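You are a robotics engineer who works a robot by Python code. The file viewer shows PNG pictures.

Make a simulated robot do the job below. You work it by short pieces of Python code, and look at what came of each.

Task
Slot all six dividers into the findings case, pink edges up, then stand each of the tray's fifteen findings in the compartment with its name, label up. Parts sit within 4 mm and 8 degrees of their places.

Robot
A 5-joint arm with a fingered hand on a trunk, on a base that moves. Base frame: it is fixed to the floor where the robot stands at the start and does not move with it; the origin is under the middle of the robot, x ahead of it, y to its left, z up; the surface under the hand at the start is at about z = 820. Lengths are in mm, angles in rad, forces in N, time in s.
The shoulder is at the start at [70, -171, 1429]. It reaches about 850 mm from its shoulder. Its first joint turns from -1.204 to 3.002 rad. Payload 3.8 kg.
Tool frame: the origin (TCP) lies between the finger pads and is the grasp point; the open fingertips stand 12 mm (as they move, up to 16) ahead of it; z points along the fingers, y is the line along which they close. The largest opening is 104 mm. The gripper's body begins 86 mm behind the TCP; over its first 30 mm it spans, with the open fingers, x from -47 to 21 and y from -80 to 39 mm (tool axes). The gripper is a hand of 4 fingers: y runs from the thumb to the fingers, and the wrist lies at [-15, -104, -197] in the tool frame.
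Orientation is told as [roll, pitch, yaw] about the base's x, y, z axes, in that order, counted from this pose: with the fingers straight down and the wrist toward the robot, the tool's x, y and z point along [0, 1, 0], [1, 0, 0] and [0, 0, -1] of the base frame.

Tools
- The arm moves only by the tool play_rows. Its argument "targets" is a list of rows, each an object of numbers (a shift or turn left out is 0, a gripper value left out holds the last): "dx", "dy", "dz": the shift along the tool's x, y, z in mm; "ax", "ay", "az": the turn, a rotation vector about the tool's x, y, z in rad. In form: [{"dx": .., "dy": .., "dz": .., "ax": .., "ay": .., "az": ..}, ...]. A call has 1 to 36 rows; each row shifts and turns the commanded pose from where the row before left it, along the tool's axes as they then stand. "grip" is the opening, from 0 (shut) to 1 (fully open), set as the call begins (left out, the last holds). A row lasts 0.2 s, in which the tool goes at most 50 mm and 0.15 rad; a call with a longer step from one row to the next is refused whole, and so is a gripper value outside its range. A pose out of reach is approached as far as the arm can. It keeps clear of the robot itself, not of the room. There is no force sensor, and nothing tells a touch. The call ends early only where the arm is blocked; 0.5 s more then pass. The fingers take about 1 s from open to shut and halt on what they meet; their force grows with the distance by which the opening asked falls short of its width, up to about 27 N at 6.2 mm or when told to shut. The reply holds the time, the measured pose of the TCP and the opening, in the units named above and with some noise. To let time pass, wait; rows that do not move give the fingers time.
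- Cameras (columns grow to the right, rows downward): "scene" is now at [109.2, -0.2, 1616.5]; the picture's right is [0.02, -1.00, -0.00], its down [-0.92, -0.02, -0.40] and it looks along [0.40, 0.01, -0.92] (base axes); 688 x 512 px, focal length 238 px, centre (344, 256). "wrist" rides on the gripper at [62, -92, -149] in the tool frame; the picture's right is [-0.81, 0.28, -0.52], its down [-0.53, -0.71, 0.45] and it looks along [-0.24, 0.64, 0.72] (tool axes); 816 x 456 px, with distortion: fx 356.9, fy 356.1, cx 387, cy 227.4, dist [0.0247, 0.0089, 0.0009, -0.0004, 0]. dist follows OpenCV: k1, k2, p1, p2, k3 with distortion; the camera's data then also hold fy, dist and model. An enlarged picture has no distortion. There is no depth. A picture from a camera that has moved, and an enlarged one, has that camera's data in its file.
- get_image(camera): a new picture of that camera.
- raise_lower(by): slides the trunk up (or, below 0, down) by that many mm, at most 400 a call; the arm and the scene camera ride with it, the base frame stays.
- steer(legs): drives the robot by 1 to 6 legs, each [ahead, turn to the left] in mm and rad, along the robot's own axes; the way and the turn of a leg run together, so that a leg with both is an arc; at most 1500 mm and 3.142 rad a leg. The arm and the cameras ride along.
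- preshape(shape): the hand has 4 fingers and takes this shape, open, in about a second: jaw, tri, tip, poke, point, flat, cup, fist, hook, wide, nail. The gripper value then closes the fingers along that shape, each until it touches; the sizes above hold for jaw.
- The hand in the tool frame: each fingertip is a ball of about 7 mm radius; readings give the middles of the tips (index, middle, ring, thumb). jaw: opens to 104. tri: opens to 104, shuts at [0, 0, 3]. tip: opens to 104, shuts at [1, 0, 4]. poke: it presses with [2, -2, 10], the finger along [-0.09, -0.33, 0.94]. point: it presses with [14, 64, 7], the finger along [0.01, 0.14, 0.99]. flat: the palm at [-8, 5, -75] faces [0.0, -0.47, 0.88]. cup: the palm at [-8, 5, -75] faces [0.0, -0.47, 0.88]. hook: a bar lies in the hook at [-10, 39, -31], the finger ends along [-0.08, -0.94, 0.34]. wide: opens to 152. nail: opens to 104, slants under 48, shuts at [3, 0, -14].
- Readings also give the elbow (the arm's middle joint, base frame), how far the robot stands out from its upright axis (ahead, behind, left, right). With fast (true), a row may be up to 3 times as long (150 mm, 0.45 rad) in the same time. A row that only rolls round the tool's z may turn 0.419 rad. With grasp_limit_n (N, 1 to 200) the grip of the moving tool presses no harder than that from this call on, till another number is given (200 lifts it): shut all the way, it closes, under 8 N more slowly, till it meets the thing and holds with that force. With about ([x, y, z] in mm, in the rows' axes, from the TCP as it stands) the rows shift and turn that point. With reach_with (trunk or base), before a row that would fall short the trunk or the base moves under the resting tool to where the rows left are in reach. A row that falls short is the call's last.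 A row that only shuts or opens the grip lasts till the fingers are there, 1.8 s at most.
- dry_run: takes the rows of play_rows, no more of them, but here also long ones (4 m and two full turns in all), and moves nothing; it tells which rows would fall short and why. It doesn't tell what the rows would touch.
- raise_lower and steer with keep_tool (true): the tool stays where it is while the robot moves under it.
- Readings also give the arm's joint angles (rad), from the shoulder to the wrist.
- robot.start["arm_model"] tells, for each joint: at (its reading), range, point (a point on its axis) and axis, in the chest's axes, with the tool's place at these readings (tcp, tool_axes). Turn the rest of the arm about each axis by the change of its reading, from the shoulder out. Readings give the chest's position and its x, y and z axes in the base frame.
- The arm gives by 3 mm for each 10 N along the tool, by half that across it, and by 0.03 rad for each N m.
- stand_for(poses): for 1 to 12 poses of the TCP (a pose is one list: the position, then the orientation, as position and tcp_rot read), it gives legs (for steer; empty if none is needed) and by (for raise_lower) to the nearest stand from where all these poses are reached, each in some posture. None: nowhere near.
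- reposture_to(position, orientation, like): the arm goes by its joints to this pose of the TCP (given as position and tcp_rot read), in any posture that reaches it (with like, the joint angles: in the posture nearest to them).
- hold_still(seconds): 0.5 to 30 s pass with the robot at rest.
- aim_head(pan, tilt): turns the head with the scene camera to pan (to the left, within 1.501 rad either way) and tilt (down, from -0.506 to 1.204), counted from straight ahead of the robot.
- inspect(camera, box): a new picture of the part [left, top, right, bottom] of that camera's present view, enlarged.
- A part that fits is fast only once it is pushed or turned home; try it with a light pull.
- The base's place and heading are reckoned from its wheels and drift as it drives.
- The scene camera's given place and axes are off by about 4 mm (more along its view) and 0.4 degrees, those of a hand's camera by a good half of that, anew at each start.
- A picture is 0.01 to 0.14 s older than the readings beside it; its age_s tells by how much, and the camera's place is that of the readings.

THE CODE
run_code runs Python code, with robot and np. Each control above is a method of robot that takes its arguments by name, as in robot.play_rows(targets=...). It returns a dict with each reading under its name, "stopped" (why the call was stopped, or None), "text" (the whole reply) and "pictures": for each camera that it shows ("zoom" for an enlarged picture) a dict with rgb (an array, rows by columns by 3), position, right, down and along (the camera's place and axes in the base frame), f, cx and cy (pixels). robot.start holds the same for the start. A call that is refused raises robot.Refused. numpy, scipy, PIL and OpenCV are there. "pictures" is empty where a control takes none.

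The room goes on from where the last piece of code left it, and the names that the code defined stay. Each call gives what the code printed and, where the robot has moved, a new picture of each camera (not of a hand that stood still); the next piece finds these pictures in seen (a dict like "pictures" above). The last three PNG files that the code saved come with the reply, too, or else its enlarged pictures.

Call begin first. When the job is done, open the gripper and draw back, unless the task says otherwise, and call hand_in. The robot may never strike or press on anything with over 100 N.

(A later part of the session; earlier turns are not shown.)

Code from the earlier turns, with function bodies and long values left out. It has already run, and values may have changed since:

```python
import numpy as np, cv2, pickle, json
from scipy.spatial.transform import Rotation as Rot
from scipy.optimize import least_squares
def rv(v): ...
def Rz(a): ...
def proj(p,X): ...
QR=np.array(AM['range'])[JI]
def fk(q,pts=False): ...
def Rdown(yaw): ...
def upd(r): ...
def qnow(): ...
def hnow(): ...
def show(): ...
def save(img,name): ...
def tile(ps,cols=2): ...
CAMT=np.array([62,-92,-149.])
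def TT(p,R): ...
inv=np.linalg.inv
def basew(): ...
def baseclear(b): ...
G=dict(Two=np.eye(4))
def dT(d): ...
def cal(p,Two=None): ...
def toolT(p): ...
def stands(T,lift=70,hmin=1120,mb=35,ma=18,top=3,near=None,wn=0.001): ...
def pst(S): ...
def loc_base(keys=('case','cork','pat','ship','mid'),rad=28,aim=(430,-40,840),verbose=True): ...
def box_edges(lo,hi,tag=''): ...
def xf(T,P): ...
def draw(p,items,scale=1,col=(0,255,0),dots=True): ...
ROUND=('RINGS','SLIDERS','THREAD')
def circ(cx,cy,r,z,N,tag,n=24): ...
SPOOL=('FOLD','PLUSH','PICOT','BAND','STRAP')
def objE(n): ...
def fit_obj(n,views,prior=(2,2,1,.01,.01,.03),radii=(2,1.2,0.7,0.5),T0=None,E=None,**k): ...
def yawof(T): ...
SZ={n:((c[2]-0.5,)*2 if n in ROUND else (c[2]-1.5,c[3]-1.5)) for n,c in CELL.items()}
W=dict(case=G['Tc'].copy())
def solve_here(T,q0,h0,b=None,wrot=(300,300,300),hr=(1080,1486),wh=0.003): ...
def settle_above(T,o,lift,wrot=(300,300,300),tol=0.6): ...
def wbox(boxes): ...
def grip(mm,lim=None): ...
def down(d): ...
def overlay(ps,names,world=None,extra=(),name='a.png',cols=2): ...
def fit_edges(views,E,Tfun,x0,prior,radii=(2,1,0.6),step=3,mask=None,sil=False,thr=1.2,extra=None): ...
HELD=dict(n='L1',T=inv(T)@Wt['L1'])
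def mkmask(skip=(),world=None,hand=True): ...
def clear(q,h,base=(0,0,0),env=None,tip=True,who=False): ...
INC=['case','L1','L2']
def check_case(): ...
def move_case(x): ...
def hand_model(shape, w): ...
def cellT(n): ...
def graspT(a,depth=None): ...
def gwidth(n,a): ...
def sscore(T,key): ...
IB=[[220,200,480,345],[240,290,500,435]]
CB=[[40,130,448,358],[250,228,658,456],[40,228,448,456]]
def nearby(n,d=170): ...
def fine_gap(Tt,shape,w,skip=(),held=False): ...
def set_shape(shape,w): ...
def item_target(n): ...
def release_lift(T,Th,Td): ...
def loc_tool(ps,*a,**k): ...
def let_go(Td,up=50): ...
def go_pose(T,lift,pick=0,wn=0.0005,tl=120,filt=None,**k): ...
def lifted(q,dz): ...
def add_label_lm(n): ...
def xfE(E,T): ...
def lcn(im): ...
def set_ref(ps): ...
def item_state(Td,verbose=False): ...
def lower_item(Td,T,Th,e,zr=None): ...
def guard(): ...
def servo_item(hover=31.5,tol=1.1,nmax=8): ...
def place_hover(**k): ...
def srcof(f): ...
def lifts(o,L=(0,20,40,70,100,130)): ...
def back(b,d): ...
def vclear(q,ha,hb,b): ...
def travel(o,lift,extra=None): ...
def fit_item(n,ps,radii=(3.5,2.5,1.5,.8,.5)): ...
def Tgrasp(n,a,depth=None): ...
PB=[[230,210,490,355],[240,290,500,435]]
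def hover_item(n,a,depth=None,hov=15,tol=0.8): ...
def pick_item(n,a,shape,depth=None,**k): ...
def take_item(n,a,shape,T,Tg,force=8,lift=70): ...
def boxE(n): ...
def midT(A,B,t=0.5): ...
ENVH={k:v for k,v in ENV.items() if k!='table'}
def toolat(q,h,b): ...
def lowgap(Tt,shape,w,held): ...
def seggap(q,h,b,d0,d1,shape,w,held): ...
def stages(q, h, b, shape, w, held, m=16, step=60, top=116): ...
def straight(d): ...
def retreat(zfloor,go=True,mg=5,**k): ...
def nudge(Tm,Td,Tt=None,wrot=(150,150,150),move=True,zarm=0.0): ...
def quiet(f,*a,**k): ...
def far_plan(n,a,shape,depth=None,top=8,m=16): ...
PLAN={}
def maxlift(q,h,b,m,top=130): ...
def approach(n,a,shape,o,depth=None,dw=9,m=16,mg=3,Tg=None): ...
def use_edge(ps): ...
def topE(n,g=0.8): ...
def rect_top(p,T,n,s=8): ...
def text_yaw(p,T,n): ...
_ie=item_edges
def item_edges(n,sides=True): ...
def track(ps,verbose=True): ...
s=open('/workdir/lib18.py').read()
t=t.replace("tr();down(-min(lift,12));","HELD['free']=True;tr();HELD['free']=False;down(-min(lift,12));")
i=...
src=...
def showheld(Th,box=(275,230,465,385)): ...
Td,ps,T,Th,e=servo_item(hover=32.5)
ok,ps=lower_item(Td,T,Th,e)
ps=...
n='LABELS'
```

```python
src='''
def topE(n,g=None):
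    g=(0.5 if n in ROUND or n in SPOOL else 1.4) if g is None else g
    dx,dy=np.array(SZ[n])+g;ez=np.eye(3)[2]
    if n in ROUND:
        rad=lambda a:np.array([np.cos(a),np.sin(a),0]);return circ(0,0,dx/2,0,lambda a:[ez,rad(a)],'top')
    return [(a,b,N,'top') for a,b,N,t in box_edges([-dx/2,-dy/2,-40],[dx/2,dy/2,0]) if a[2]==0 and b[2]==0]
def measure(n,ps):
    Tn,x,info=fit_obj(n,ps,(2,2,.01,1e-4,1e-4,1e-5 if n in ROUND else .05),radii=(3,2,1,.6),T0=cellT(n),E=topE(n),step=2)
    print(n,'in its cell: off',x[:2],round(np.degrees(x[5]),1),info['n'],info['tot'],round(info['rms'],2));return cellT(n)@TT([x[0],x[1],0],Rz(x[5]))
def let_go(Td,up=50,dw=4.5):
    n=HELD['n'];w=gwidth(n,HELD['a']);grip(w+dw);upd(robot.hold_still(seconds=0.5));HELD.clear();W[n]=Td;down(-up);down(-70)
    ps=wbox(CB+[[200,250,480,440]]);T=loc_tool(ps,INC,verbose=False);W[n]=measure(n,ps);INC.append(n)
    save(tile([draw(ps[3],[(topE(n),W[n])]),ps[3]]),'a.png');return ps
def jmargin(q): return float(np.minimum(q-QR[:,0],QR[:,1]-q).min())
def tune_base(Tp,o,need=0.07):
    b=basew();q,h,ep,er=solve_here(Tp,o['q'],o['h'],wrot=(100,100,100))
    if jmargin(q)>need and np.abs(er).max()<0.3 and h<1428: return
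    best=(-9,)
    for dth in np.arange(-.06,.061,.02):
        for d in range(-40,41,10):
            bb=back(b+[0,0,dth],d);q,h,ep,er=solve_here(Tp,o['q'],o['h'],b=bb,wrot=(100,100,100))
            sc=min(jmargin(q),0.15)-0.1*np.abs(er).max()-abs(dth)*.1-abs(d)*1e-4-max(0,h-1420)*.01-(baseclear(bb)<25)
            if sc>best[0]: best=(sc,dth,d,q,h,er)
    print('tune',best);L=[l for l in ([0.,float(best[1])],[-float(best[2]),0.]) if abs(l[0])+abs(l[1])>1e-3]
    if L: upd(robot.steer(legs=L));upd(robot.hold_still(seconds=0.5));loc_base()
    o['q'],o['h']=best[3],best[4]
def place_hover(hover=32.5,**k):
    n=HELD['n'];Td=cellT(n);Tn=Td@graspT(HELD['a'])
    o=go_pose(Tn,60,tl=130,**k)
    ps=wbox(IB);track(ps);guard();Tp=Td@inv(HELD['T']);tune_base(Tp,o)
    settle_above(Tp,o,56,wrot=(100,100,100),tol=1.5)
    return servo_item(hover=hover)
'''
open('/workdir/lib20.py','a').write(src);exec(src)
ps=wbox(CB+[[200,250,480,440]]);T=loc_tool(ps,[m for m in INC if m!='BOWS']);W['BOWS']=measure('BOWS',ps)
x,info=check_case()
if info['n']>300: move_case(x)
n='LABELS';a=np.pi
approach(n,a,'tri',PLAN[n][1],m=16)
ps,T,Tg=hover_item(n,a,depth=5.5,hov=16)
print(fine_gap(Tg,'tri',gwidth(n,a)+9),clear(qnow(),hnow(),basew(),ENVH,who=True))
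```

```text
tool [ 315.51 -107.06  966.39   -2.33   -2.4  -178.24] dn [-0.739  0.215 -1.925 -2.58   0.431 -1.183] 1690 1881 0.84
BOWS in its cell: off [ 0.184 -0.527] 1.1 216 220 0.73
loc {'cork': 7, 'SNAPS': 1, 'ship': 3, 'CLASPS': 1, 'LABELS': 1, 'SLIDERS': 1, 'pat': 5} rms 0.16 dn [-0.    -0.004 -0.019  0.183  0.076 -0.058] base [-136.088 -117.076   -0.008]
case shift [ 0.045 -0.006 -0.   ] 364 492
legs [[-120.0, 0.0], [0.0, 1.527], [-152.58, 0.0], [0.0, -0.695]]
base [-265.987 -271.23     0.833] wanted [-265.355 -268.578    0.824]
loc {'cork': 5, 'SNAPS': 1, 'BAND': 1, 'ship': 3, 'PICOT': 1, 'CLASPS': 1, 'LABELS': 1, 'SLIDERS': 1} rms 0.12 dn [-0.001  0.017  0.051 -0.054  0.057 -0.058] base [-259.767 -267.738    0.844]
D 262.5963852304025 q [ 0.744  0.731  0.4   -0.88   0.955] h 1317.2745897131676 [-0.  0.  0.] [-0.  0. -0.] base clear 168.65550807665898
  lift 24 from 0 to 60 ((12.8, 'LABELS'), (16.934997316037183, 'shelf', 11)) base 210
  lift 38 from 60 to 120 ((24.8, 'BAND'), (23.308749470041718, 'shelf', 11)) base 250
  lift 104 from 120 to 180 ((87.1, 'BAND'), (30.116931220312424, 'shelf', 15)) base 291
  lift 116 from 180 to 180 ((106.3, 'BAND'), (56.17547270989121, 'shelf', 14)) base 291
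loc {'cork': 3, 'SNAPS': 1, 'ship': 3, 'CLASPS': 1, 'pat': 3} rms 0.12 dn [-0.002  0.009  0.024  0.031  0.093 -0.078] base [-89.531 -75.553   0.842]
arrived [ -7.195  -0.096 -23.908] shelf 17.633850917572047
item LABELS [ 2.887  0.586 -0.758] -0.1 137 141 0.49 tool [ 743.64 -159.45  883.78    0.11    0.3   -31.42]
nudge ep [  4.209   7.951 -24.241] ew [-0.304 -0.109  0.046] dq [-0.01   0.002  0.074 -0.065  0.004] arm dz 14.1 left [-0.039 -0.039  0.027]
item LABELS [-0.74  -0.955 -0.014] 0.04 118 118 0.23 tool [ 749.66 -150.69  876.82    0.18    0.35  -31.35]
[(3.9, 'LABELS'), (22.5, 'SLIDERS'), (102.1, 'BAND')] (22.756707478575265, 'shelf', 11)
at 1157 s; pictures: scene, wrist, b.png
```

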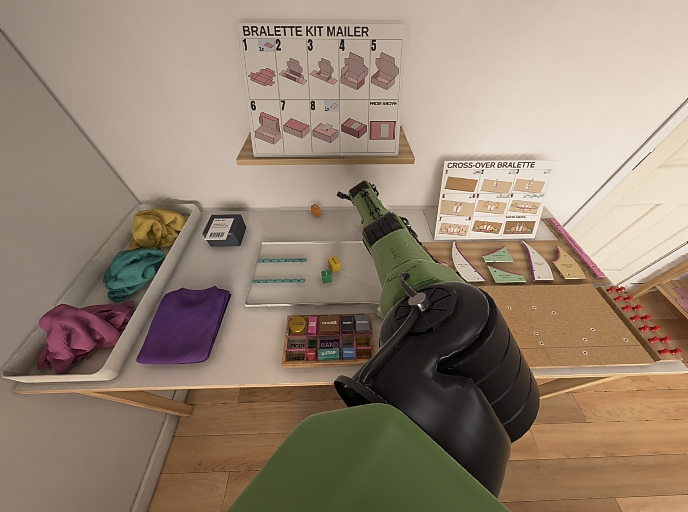

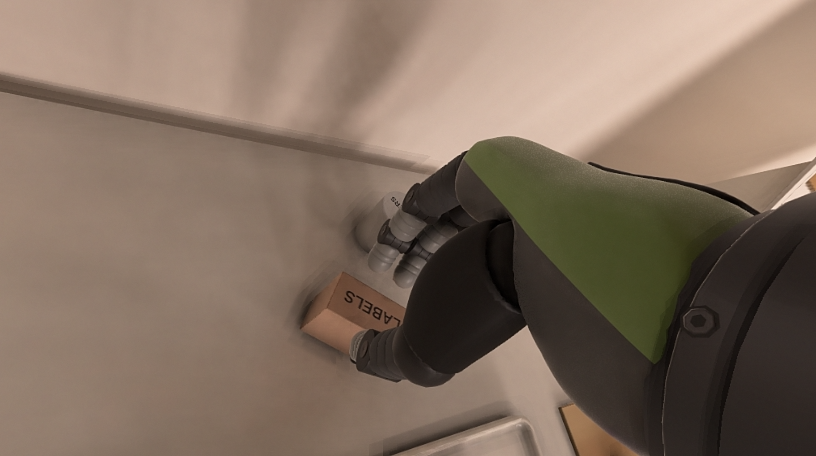

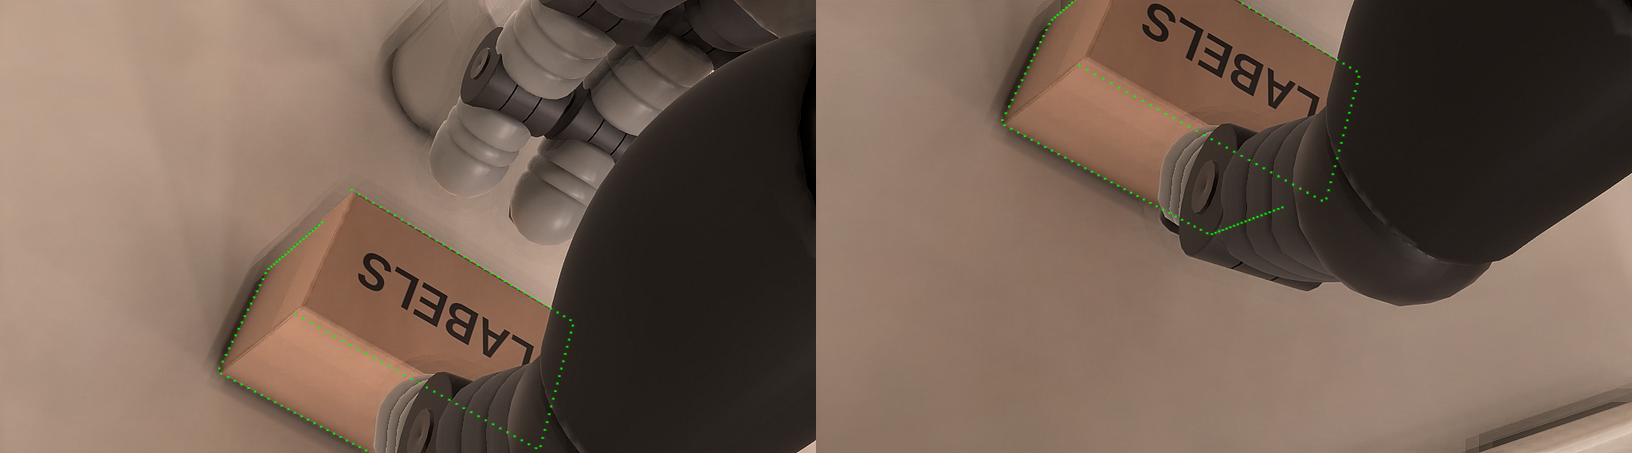

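```python
src='''
GT=[1.0,-0.5,0.9]
def item_edges(n,sides=True):
    if n in ROUND or n in SPOOL: return _ie(n,sides)
    dx,dy=SZ[n];gt,gb,zt=GT;o=[]
    for P0,P1,N,_ in box_edges([-(dx+gt)/2,-(dy+gt)/2,-40],[(dx+gt)/2,(dy+gt)/2,zt]):
        if P0[2]==zt and P1[2]==zt: o.append((P0,P1,N,'top'))
    if sides:
        for P0,P1,N,_ in box_edges([-(dx+gb)/2,-(dy+gb)/2,-40],[(dx+gb)/2,(dy+gb)/2,-12]):
            if P0[2]==-40 and P1[2]==-40: o.append((P0,P1,N,'bot'))
            elif P0[2]!=P1[2]: o.append((P0,P1,N,'side'))
    return o
_te=topE
def topE(n,g=None): return _te(n,g) if (n in ROUND or n in SPOOL) else item_edges(n,False)
'''
open('/workdir/lib20.py','a').write(src);exec(src)
ps,T,Tg=hover_item(n,a,depth=5,hov=16)
ps,Th=take_item(n,a,'tri',T,Tg,force=10,lift=22)
```

```text
item LABELS [-0.104  0.048 -0.314] -0.05 123 134 0.46 tool [ 749.66 -150.69  876.82    0.18    0.35  -31.35]
item LABELS [-0.428 -1.453 -0.501] -0.25 106 113 0.66 tool [ 749.15 -152.19  860.06    0.16    0.16  -31.42]
item in tool [ 0.731  0.152 -1.728]
ref points [263, 184]
opening 20.9 width 23.0 [[8.4, 16.5, 3.9], [-8.1, 16.7, 4.4], [-25.1, -6.7, -64.1], [-0.7, -17.1, 3.1]]
tracked [0.9   0.186 1.242] [ 0.445 -1.291  0.914] {'n': 207, 'tot': 215, 'edges': (100, 109)}
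tracked [0.967 0.14  1.35 ] [ 0.449 -1.285  0.953] {'n': 204, 'tot': 212, 'edges': (101, 110)}
tracked [0.906 0.181 1.255] [ 0.43  -1.32   0.932] {'n': 200, 'tot': 207, 'edges': (101, 110)}
held [ 0.337 -0.02  -1.615] up in tool [ 0.012  0.025 -1.   ] moved [-0.764  0.216 -1.353] [ 0.08  -0.285  0.037] 110 110 0.55
edge fit bottom minus tracked [-0.565  0.272 -1.352]
ref points [225, 149]
opening 20.9
at 1162 s; pictures: scene, wrist, b.png, a.png
```

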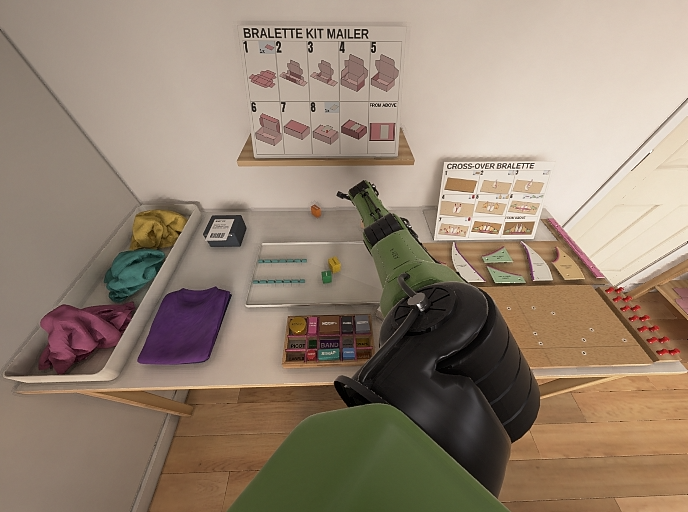

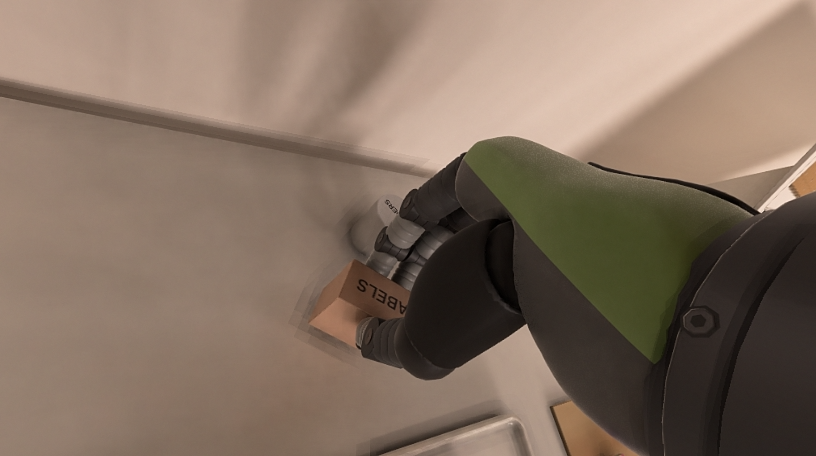

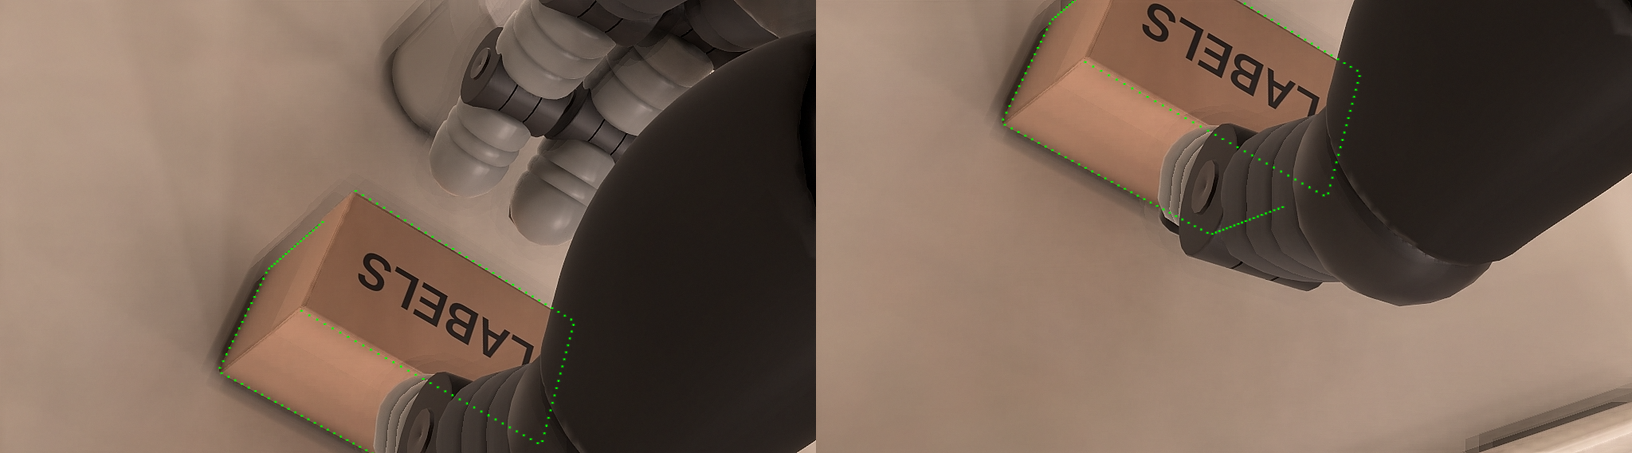

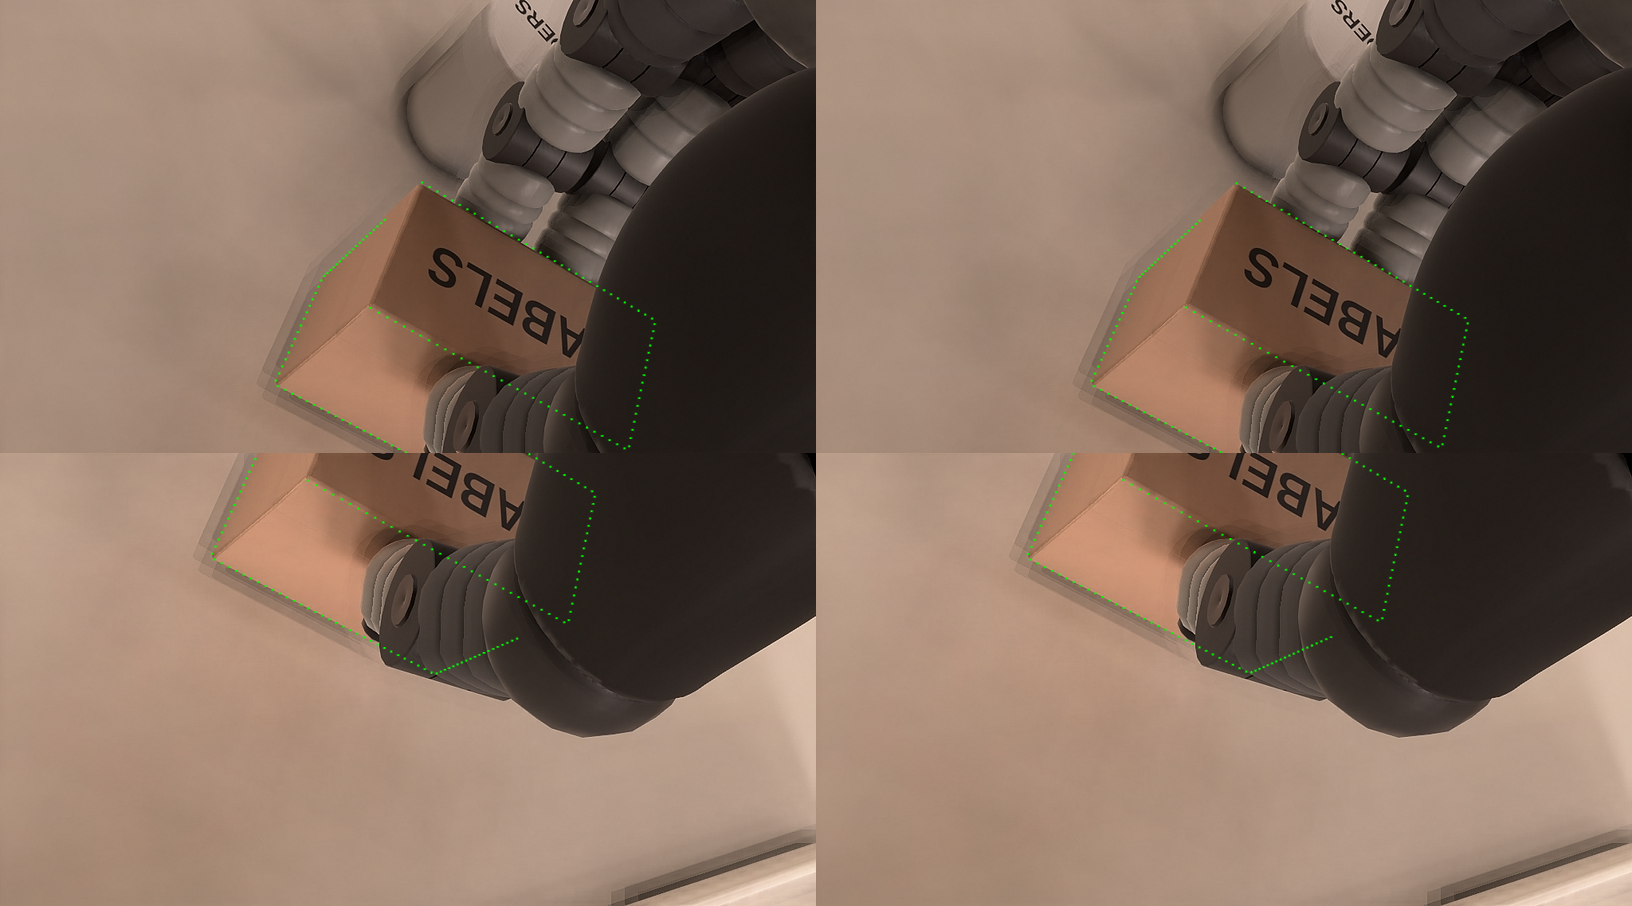

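```python
retreat(822.3,m=15);straight(-60)
def maxtilt(qa,qb): return max(np.degrees(np.arccos(-fk(qa+(qb-qa)*t)[1][2,2])) for t in np.linspace(0,1,15))
S=stands(cellT(n)@graspT(a),125,near=basew(),top=6,wn=0.0005);pst(S);print([round(maxtilt(qnow(),o['q'])) for o in S])
ps=wbox(IB);Th=track(ps)
```

```text
lift 26 from 0 to 60 ((24.7, 'table'), (16.05859395356177, 'shelf', 11)) base 213
  lift 42 from 60 to 120 ((27.7, 'tray'), (21.068076877558312, 'shelf', 11)) base 254
  lift 104 from 120 to 180 ((63.9, 'BAND'), (30.473582303375835, 'shelf', 15)) base 295
  lift 116 from 180 to 180 ((79.3, 'BAND'), (56.813587893451356, 'shelf', 14)) base 295
  b [-266.   69.] 1 q [ 0.94 -0.32  0.32 -1.91 -2.83] h 1335 score 1.69 arm 140 base 416 self 123 room 1.0 dh 26 dq 0.10
  b [-291.  407.] 2 q [ 0.97  0.26  0.3  -1.91  2.9 ] h 1334 score 1.28 arm 140 base 74 self 178 room 0.8 dh 26 dq 0.14
  b [-103. -566.] 132 q [-1.05  1.7   0.46  1.58  0.97] h 1139 score 1.24 arm 140 base 42 self 165 room 1.5 dh 40 dq 0.12
[49, 18, 38]
track [ 0.096  0.048 -0.346] [ 0.444  0.869 -0.742] {'n': 217, 'tot': 242, 'edges': (104, 109)}
at 1172 s; pictures: scene, wrist, 2437_zoom.png, 2438_zoom.png
```

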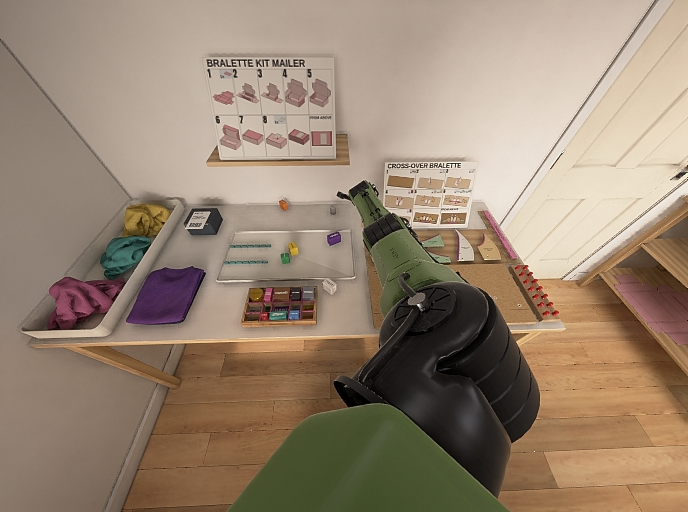

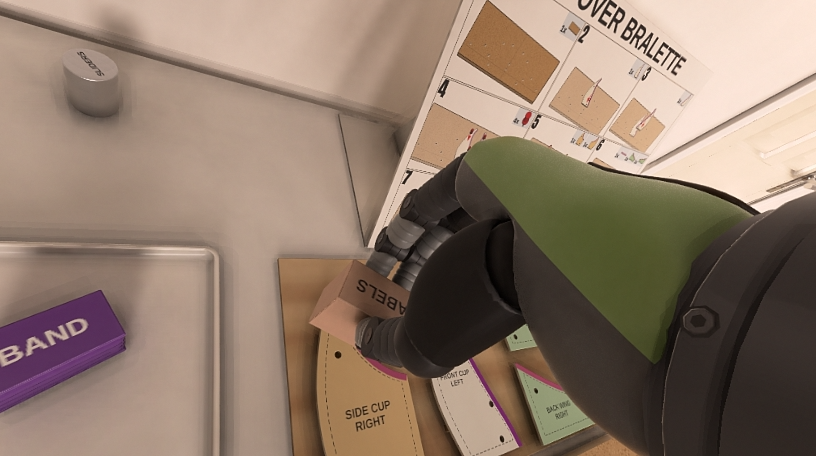

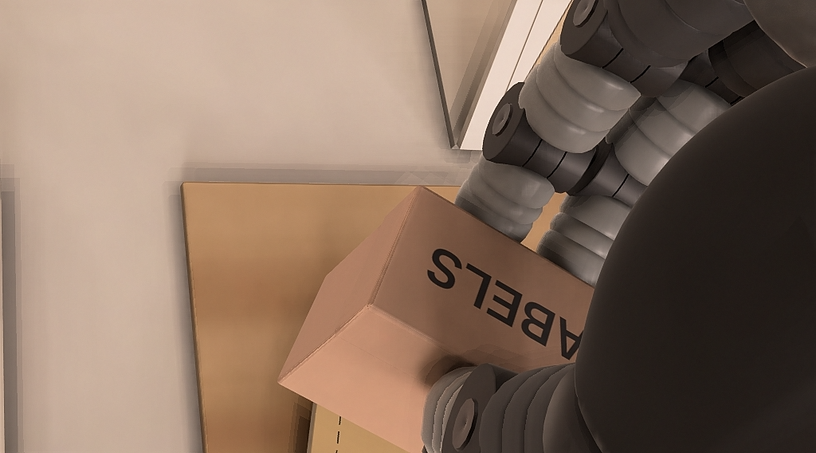

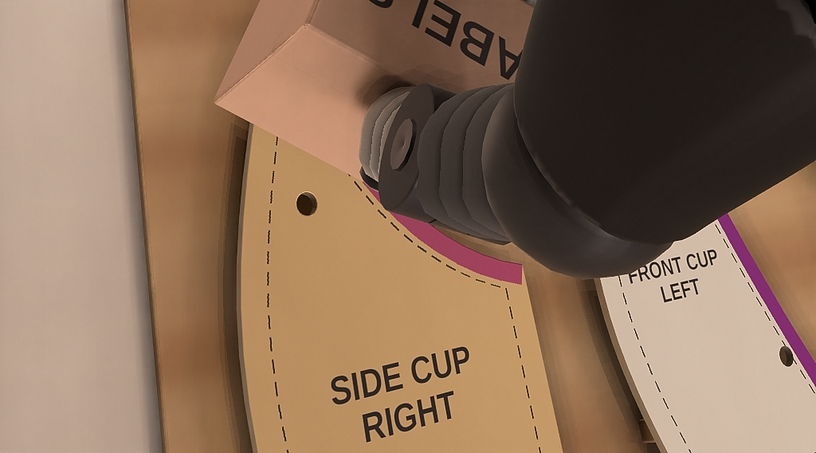

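```python
Td,ps,T,Th,e=place_hover(pick=1);showheld(Th);show()
```

```text
b [-291.  407.] 2 q [ 0.97  0.26  0.3  -1.91  2.9 ] h 1334 score 1.28 arm 140 base 74 self 178 room 0.8 dh 26 dq 0.14
legs [[150.0, 0.0], [0.0, -2.162], [-571.193, 0.0], [0.0, 1.363]]
base [-308.015  418.63     0.017] wanted [-290.736  407.192    0.037]
loc {'CLASPS': 1, 'ship': 3, 'pat': 2, 'cork': 24} rms 0.08 dn [-0.001  0.013  0.035 -0.103  0.092 -0.114] base [-285.778  411.168    0.004]
track [ 0.403 -0.436 -0.609] [ 0.243  0.562 -0.312] {'n': 169, 'tot': 173, 'edges': (111, 113)}
tune (np.float64(0.09099425137658425), np.float64(0.060000000000000026), 0, array([ 0.978,  0.286,  0.206, -1.843,  2.905]), np.float64(1347.8229803682264), array([-0.002,  0.002, -0.002]))
loc {'cork': 24, 'BAND': 2, 'ship': 3, 'PICOT': 3, 'CLASPS': 1, 'pat': 3} rms 0.09 dn [-0.     0.004  0.01  -0.048  0.077 -0.094] base [-284.816  411.892    0.066]
ik q [ 0.98   0.289  0.193 -1.832  2.904] h 1349.7 ep [ 0. -0. -0.] er [-0.  0. -0.] clear (151.5003434876172, 'cloth', 12)
track [ 0.43  -0.459 -0.579] [ 0.294  0.52  -0.347] {'n': 169, 'tot': 173, 'edges': (109, 113)}
ERR bottom [-0.822  0.078 55.51 ] max xy [0.89  0.221] rot [-0.257 -0.03  -0.13 ] cam 1525
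track [ 0.411 -0.446 -0.608] [ 0.29   0.482 -0.354] {'n': 169, 'tot': 173, 'edges': (112, 113)}
ERR bottom [-1.632 -0.654 31.947] max xy [1.95  0.669] rot [-0.282 -0.633  0.074] cam 1524
nudge ep [  1.696   0.685 -31.943] ew [ 0.282  0.633 -0.074] dq [ 0.011  0.002  0.006 -0.027 -0.004] arm dz 8.6 left [-0.055  0.107  0.032]
track [ 0.405 -0.443 -0.618] [ 0.281  0.494 -0.332] {'n': 170, 'tot': 175, 'edges': (113, 113)}
ERR bottom [-0.051  0.298 30.844] max xy [0.159 0.326] rot [ 0.136 -0.109  0.142] cam 1551
t 1197.5 p [187.6, 90.8, 898.5] rpy [0.01, -0.015, -3.127] open 20.2 q [ 0.984  0.29   0.208 -1.855  2.899] h 1377.1 base [-327.4, 419.2, 0.066]
at 1198 s; pictures: scene, wrist, a.png
```

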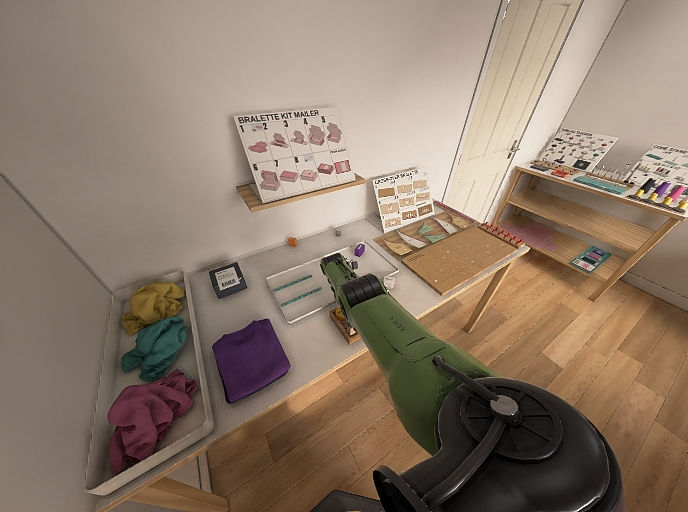

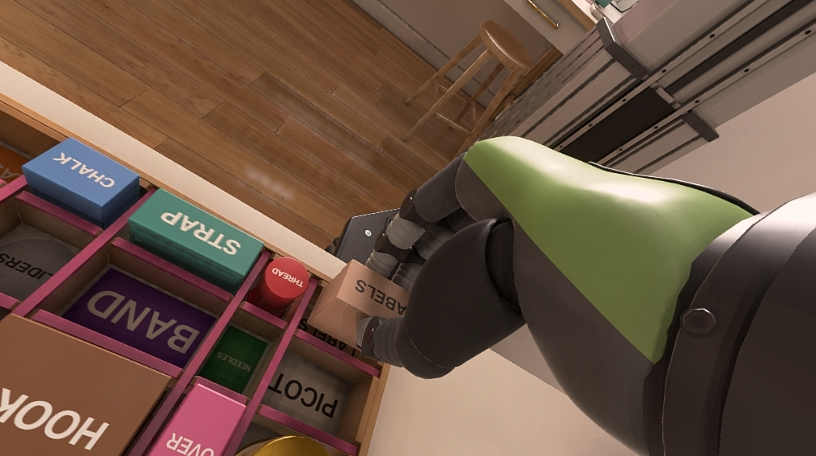

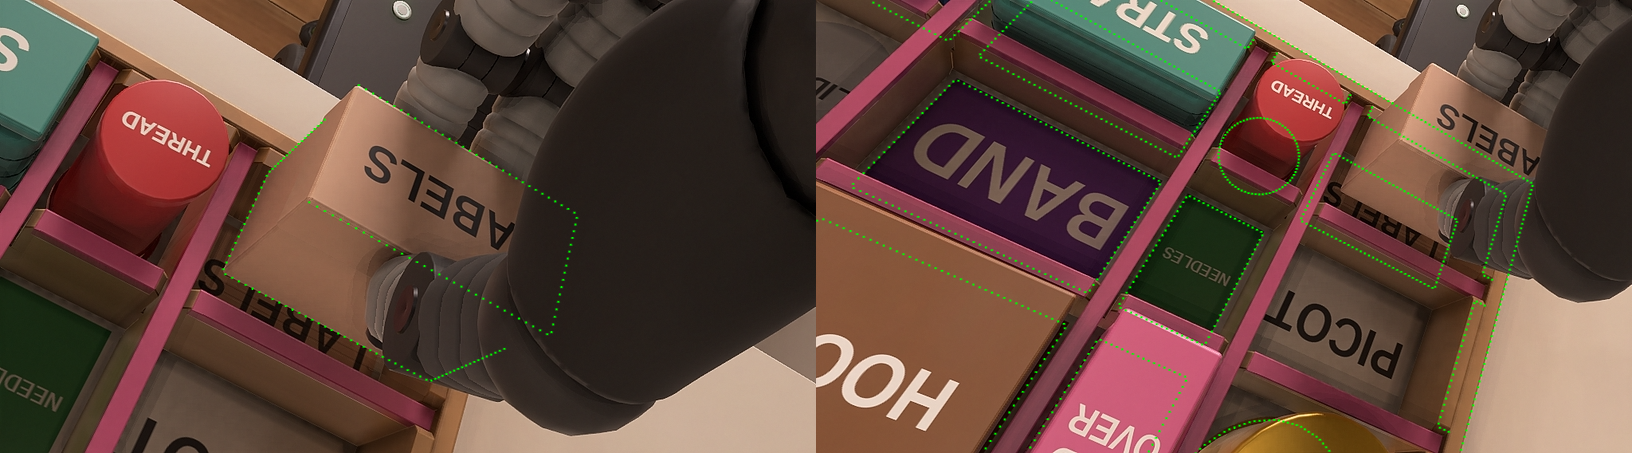

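```python
z=wbox([[230,230,360,330]]);z[0]['dn']=G['lastdn'];y,im1=text_yaw(z[0],W['THREAD'],'THREAD');print('THREAD text yaw',y,np.degrees(yawof(inv(cellT('THREAD'))@W['THREAD'])));save(cv2.resize(im1,None,fx=2,fy=2),'c.png')
ok,ps=lower_item(Td,T,Th,e);print(ok)
if ok: ps=let_go(Td)
else: save(tile([ps[2],ps[3]]),'a.png')
```

```text
THREAD text yaw 2.25 6.3223972507346655e-12
release height 2.5
track [ 0.685 -0.628 -0.143] [ 0.339 -1.017 -0.454] {'n': 173, 'tot': 176, 'edges': (98, 112)}
ERR bottom [ 1.     0.351 21.922] max xy [1.014 0.354] rot [ 0.228 -1.599  0.022] cam 1522
track [ 0.448 -0.471 -0.552] [ 0.286  0.45  -0.351] {'n': 170, 'tot': 174, 'edges': (43, 48)}
ERR bottom [-0.295  0.188  6.015] max xy [0.408 0.206] rot [ 0.175 -0.169  0.088] cam 1406
True
LABELS in its cell: off [-0.22   0.228] 1.2 169 209 0.45
at 1204 s; pictures: scene, wrist, c.png, a.png
```

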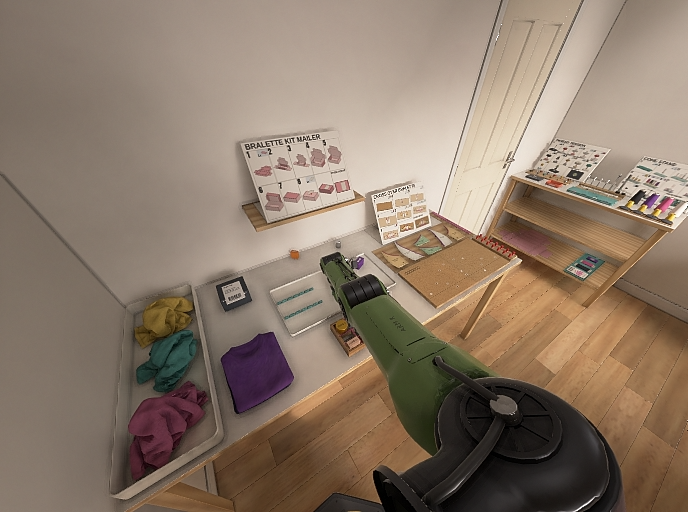

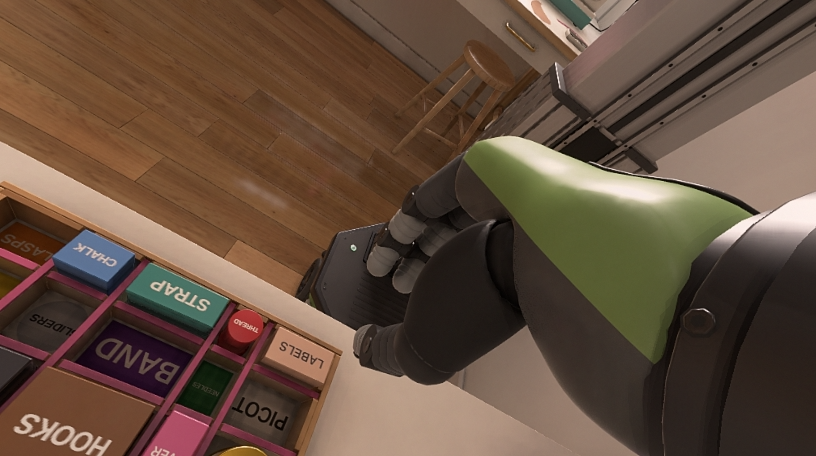

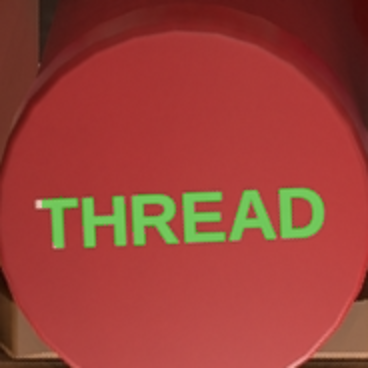

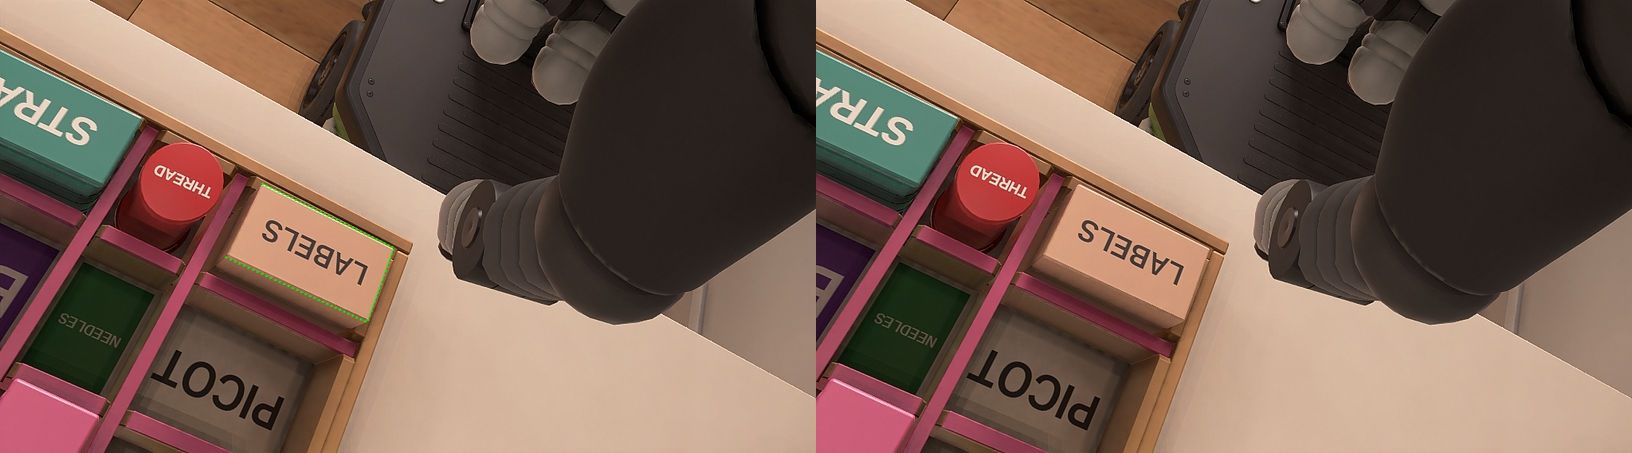

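```python
n='CLASPS'
print(srcof(hand_model))
def TgT(n,a,th=0,ph=0,depth=5,dx=0): return TT((W[n]@TT([0,0,3.5-depth],np.eye(3)))[:3,3],Rdown(yawof(W[n])+a))@TT([dx,0,3.5],np.eye(3))@TT([0,0,0],rv([0,np.radians(th),0])@rv([np.radians(ph),0,0]))@TT([0,0,-3.5],np.eye(3))
for th,ph in ((0,0),(10,0),(20,0),(-10,0),(0,-8),(0,8),(15,-5)):
    Tg=TgT(n,0,th,ph);C,r=hand_model('tri',32);Cw=xf(Tg,C);i=(Cw[:,0]+r).argmax()
    S=stands(Tg,60,up=15,mb=25,ma=5,top=1)
    print(th,ph,'max x',(Cw[:,0]+r).max().round(1),C[i],r[i],'wrist',xf(Tg,[-15,-104,-197])[0],'cam',xf(Tg,CAMT)[0]);pst(S)
```

```text
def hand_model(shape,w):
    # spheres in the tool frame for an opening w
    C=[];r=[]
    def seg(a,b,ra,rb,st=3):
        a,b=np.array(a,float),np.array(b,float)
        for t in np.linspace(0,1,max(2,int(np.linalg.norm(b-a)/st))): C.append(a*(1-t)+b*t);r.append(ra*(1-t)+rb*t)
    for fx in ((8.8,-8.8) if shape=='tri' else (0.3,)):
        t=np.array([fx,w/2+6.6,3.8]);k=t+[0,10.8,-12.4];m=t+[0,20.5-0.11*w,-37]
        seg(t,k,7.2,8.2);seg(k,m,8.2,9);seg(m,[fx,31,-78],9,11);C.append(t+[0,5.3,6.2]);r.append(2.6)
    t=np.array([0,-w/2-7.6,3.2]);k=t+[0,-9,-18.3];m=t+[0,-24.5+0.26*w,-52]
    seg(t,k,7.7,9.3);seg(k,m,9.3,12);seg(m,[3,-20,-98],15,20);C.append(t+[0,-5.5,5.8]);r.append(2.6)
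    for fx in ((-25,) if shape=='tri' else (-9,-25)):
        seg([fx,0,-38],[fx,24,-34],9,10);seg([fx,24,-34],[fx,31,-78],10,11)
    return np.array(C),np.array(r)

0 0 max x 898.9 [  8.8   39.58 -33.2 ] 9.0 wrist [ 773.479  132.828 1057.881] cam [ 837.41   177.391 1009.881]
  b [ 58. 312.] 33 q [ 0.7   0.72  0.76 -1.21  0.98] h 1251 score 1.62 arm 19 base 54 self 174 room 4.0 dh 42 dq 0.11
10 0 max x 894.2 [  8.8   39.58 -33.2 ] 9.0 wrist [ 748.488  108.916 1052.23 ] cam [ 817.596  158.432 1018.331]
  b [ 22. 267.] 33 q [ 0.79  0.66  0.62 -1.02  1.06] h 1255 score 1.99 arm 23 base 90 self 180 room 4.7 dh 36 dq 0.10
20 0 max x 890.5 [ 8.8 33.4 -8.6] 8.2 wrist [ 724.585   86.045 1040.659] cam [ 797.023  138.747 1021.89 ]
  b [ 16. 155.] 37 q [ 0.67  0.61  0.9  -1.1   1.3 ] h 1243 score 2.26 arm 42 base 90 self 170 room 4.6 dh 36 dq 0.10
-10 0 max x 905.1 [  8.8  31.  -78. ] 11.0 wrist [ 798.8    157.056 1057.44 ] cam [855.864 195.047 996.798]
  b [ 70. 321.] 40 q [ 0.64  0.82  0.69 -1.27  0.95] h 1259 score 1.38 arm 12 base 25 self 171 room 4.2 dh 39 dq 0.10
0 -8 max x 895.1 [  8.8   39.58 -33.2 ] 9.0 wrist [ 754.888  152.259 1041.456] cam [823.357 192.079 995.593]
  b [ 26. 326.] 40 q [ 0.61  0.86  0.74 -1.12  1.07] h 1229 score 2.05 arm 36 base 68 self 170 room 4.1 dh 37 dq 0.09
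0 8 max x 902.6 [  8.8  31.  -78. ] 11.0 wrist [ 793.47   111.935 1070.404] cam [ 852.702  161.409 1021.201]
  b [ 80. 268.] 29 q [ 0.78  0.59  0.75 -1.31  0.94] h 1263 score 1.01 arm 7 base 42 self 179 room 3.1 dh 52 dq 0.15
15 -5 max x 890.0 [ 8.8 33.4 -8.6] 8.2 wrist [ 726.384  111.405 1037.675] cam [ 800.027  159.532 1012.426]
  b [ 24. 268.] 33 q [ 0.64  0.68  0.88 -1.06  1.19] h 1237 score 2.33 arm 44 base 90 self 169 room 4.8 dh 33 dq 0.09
at 1204 s; pictures: none, as the robot has not moved
```

```python
src='''
TILT={};DEP={}
def tiltT(n): return TT([0,0,3.5],np.eye(3))@TT([0,0,0],rv([0,np.radians(TILT.get(n,0)),0]))@TT([0,0,-3.5],np.eye(3))
def Tgrasp(n,a,depth=None):
    Tg=W[n]@graspT(a,depth or DEP.get(n));return TT(Tg[:3,3],Rdown(yawof(W[n])+a))@tiltT(n)
def Tplace(n,a): return cellT(n)@graspT(a,DEP.get(n))@tiltT(n)
def place_hover(hover=32.5,**k):
    n=HELD['n'];Td=cellT(n);Tn=Tplace(n,HELD['a'])
    o=go_pose(Tn,60,tl=130,**k)
    ps=wbox(IB);track(ps);guard();Tp=Td@inv(HELD['T']);tune_base(Tp,o)
    settle_above(Tp,o,56,wrot=(100,100,100),tol=1.5)
    return servo_item(hover=hover)
def hover_item(n,a,depth=None,hov=15,tol=0.8):
    for i in range(5):
        ps=wbox(PB);T=fit_item(n,ps);Tg=Tgrasp(n,a,depth);D=inv(Tg)@T;er=np.degrees(Rot.from_matrix(D[:3,:3]).as_rotvec());dz=T[2,3]-Tg[2,3]
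        ex=[(T[:2,3]-Tg[:2,3])@(Tg[:2,k]/np.linalg.norm(Tg[:2,k])) for k in (0,1)]
        good=abs(ex[1])<tol and abs(ex[0])<1.5*tol and np.abs(er).max()<1.0
        if good and dz<hov+2: break
        if not good: nudge(T,Tg)
        if dz>hov+1: down(dz-hov)
    else: print('hover not converged')
    overlay(ps,[n],name='b.png');return ps,T,Tg
'''
open('/workdir/lib20.py','a').write(src);exec(src)
TILT[n]=15;DEP[n]=6;a=0
Tg=Tgrasp(n,a);C,r=hand_model('tri',32);print((xf(Tg,C)[:,0]+r).max(),fine_gap(Tg,'tri',32),fine_gap(Tplace(n,a),'tri',27.5,skip=[n]))
PLAN[n]=far_plan(n,a,'tri',top=5)
pst(stands(Tplace(n,a),125,top=3))
o=PLAN[n][0];stages(o['q'],o['h'],o['b'],'tri',32,False);print(clear(o['q'],o['h'],o['b'],ENVH,tip=False,who=True))
```

```text
891.8574226506372 [(3.9, 'CLASPS'), (190.6, 'SLIDERS'), (257.7, 'SNAPS')] [(-1.4, 'case'), (-1.3, 'L2'), (9.5, 'S1')]
  b [ 28. 236.] 31 q [ 0.72  0.6   0.77 -1.03  1.15] h 1261 score 1.93 arm 25 base 90 self 174 room 4.9 dh 34 dq 0.10
     stages [30, 28, 28, 80, 116] in (15.9, 'CLASPS') out (27.4, 'table') base 297
  b [ -2. 134.] 44 q [ 0.73  0.7   0.73 -1.09  1.28] h 1242 score 1.88 arm 25 base 91 self 176 room 4.2 dh 38 dq 0.10
     stages [30, 28, 22, 46, 90, 116] in (16.9, 'CLASPS') out (21.4, 'table') base 311
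  b [ 55. 324.] 19 q [ 0.79  0.5   0.76 -1.01  0.97] h 1249 score 1.86 arm 27 base 89 self 179 room 4.1 dh 41 dq 0.12
     stages [32, 28, 34, 88, 116] in (16.9, 'CLASPS') out (21.5, 'tray') base 216
  b [-26.  51.] 57 q [ 0.79  0.83  0.45 -0.98  1.37] h 1247 score 1.80 arm 18 base 88 self 180 room 4.9 dh 34 dq 0.09
     stages [18, 20, 20, 26, 48, 84, 116] in (6.6, 'CLASPS') out (17.4, 'table') base 289
  b [-17. -59.] 68 q [ 0.76  0.88  0.47 -1.08  1.49] h 1234 score 1.56 arm 19 base 63 self 178 room 4.0 dh 39 dq 0.09
     stages [20, 20, 14, 20, 24, 34, 56, 82, 110] in (6.9, 'CLASPS') out (13.4, 'table') base 195
  b [ 40. 316.] -15 q [-1.01  1.48  1.88  0.07  1.4 ] h 1326 score 2.97 arm 137 base 101 self 150 room 4.2 dh 8 dq 0.04
  b [-48. 369.] -6 q [-0.95  1.49  1.62  0.23  1.55] h 1324 score 2.97 arm 137 base 91 self 151 room 4.3 dh 9 dq 0.04
  b [-155.  346.] 6 q [-0.91  1.47  1.54  0.19  1.69] h 1322 score 2.96 arm 137 base 129 self 150 room 4.2 dh 9 dq 0.04
  lift 30 from 0 to 60 ((15.9, 'CLASPS'), (1.328610531277036, 'wall', 20)) base 142
  lift 28 from 60 to 120 ((31.6, 'CLASPS'), (23.624831062796602, 'shelf', 11)) base 193
  lift 28 from 120 to 180 ((48.2, 'tray'), (30.809566253065682, 'shelf', 11)) base 245
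  lift 80 from 180 to 240 ((84.4, 'SNAPS'), (31.13208322653709, 'shelf', 16)) base 297
  lift 116 from 240 to 240 ((113.1, 'SNAPS'), (43.64779878308286, 'shelf', 16)) base 297
(12.222984008829258, 'wall', 18)
at 1204 s; pictures: none, as the robot has not moved
```

```python
s=open('/workdir/lib19.py').read();i=s.rindex('def approach');j=s.index('\ndef ',i);t=s[i:j]
t=t.replace("mg=3,Tg=None):","mg=3,Tg=None,short=0):").replace("        left=float(","        d0=max(d0,short);left=float(")
open('/workdir/lib20.py','a').write('\n'+t+'\n');exec(t)
approach(n,a,'tri',PLAN[n][0],m=18,short=30)
ps=wbox([[60,120,460,344]]+PB);T=fit_item(n,ps)
ln=lambda x,z:[(np.array([x,-50.,z]),np.array([x,300.,z]),None,'l')]
save(draw(ps[0],[(ln(885,822.4)+ln(895,822.4)+ln(905,822.4),np.eye(4)),(item_edges(n),W[n])]),'a.png');save(ps[0]['rgb'],'b.png')
```

```text
legs [[-200.0, 0.0], [0.0, -1.056], [405.585, 0.0], [0.0, 1.539]]
base [-269.803   55.875    0.532] wanted [-262.159   58.959    0.549]
loc {'cork': 7, 'SNAPS': 1, 'ship': 3, 'PICOT': 2, 'CLASPS': 1, 'pat': 4} rms 0.12 dn [-0.002  0.023  0.054  0.025  0.173 -0.214] base [-274.207   57.56     0.53 ]
D 361.6073220729677 q [ 0.686  0.585  0.813 -1.04   1.155] h 1268.7833188915083 [ 0. -0. -0.] [ 0. -0. -0.] base clear 82.5723213524468
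  lift 28 from 0 to 60 ((14.0, 'CLASPS'), (1.32831922565083, 'wall', 20)) base 135
  lift 26 from 60 to 120 ((30.2, 'CLASPS'), (25.6247675354291, 'shelf', 11)) base 187
  lift 28 from 120 to 180 ((47.3, 'tray'), (31.275503741921426, 'shelf', 11)) base 240
  lift 80 from 180 to 240 ((82.5, 'SNAPS'), (31.600735179769465, 'shelf', 16)) base 292
  lift 116 from 240 to 240 ((111.6, 'SNAPS'), (45.86945043873388, 'shelf', 16)) base 292
loc {'cork': 19, 'BAND': 1, 'ship': 3, 'SLIDERS': 1, 'pat': 6} rms 0.11 dn [-0.001 -0.006 -0.025  0.118  0.116 -0.1  ] base [  9.125 222.986   0.532]
arrived [-23.391  -8.761 -32.396] shelf 22.92016051689251
item CLASPS [-2.148 -1.048 -0.052] 0.03 252 276 0.61 tool [824.7   51.   885.05  15.     0.2  -46.2 ]
at 1234 s; pictures: scene, wrist, a.png, b.png
```

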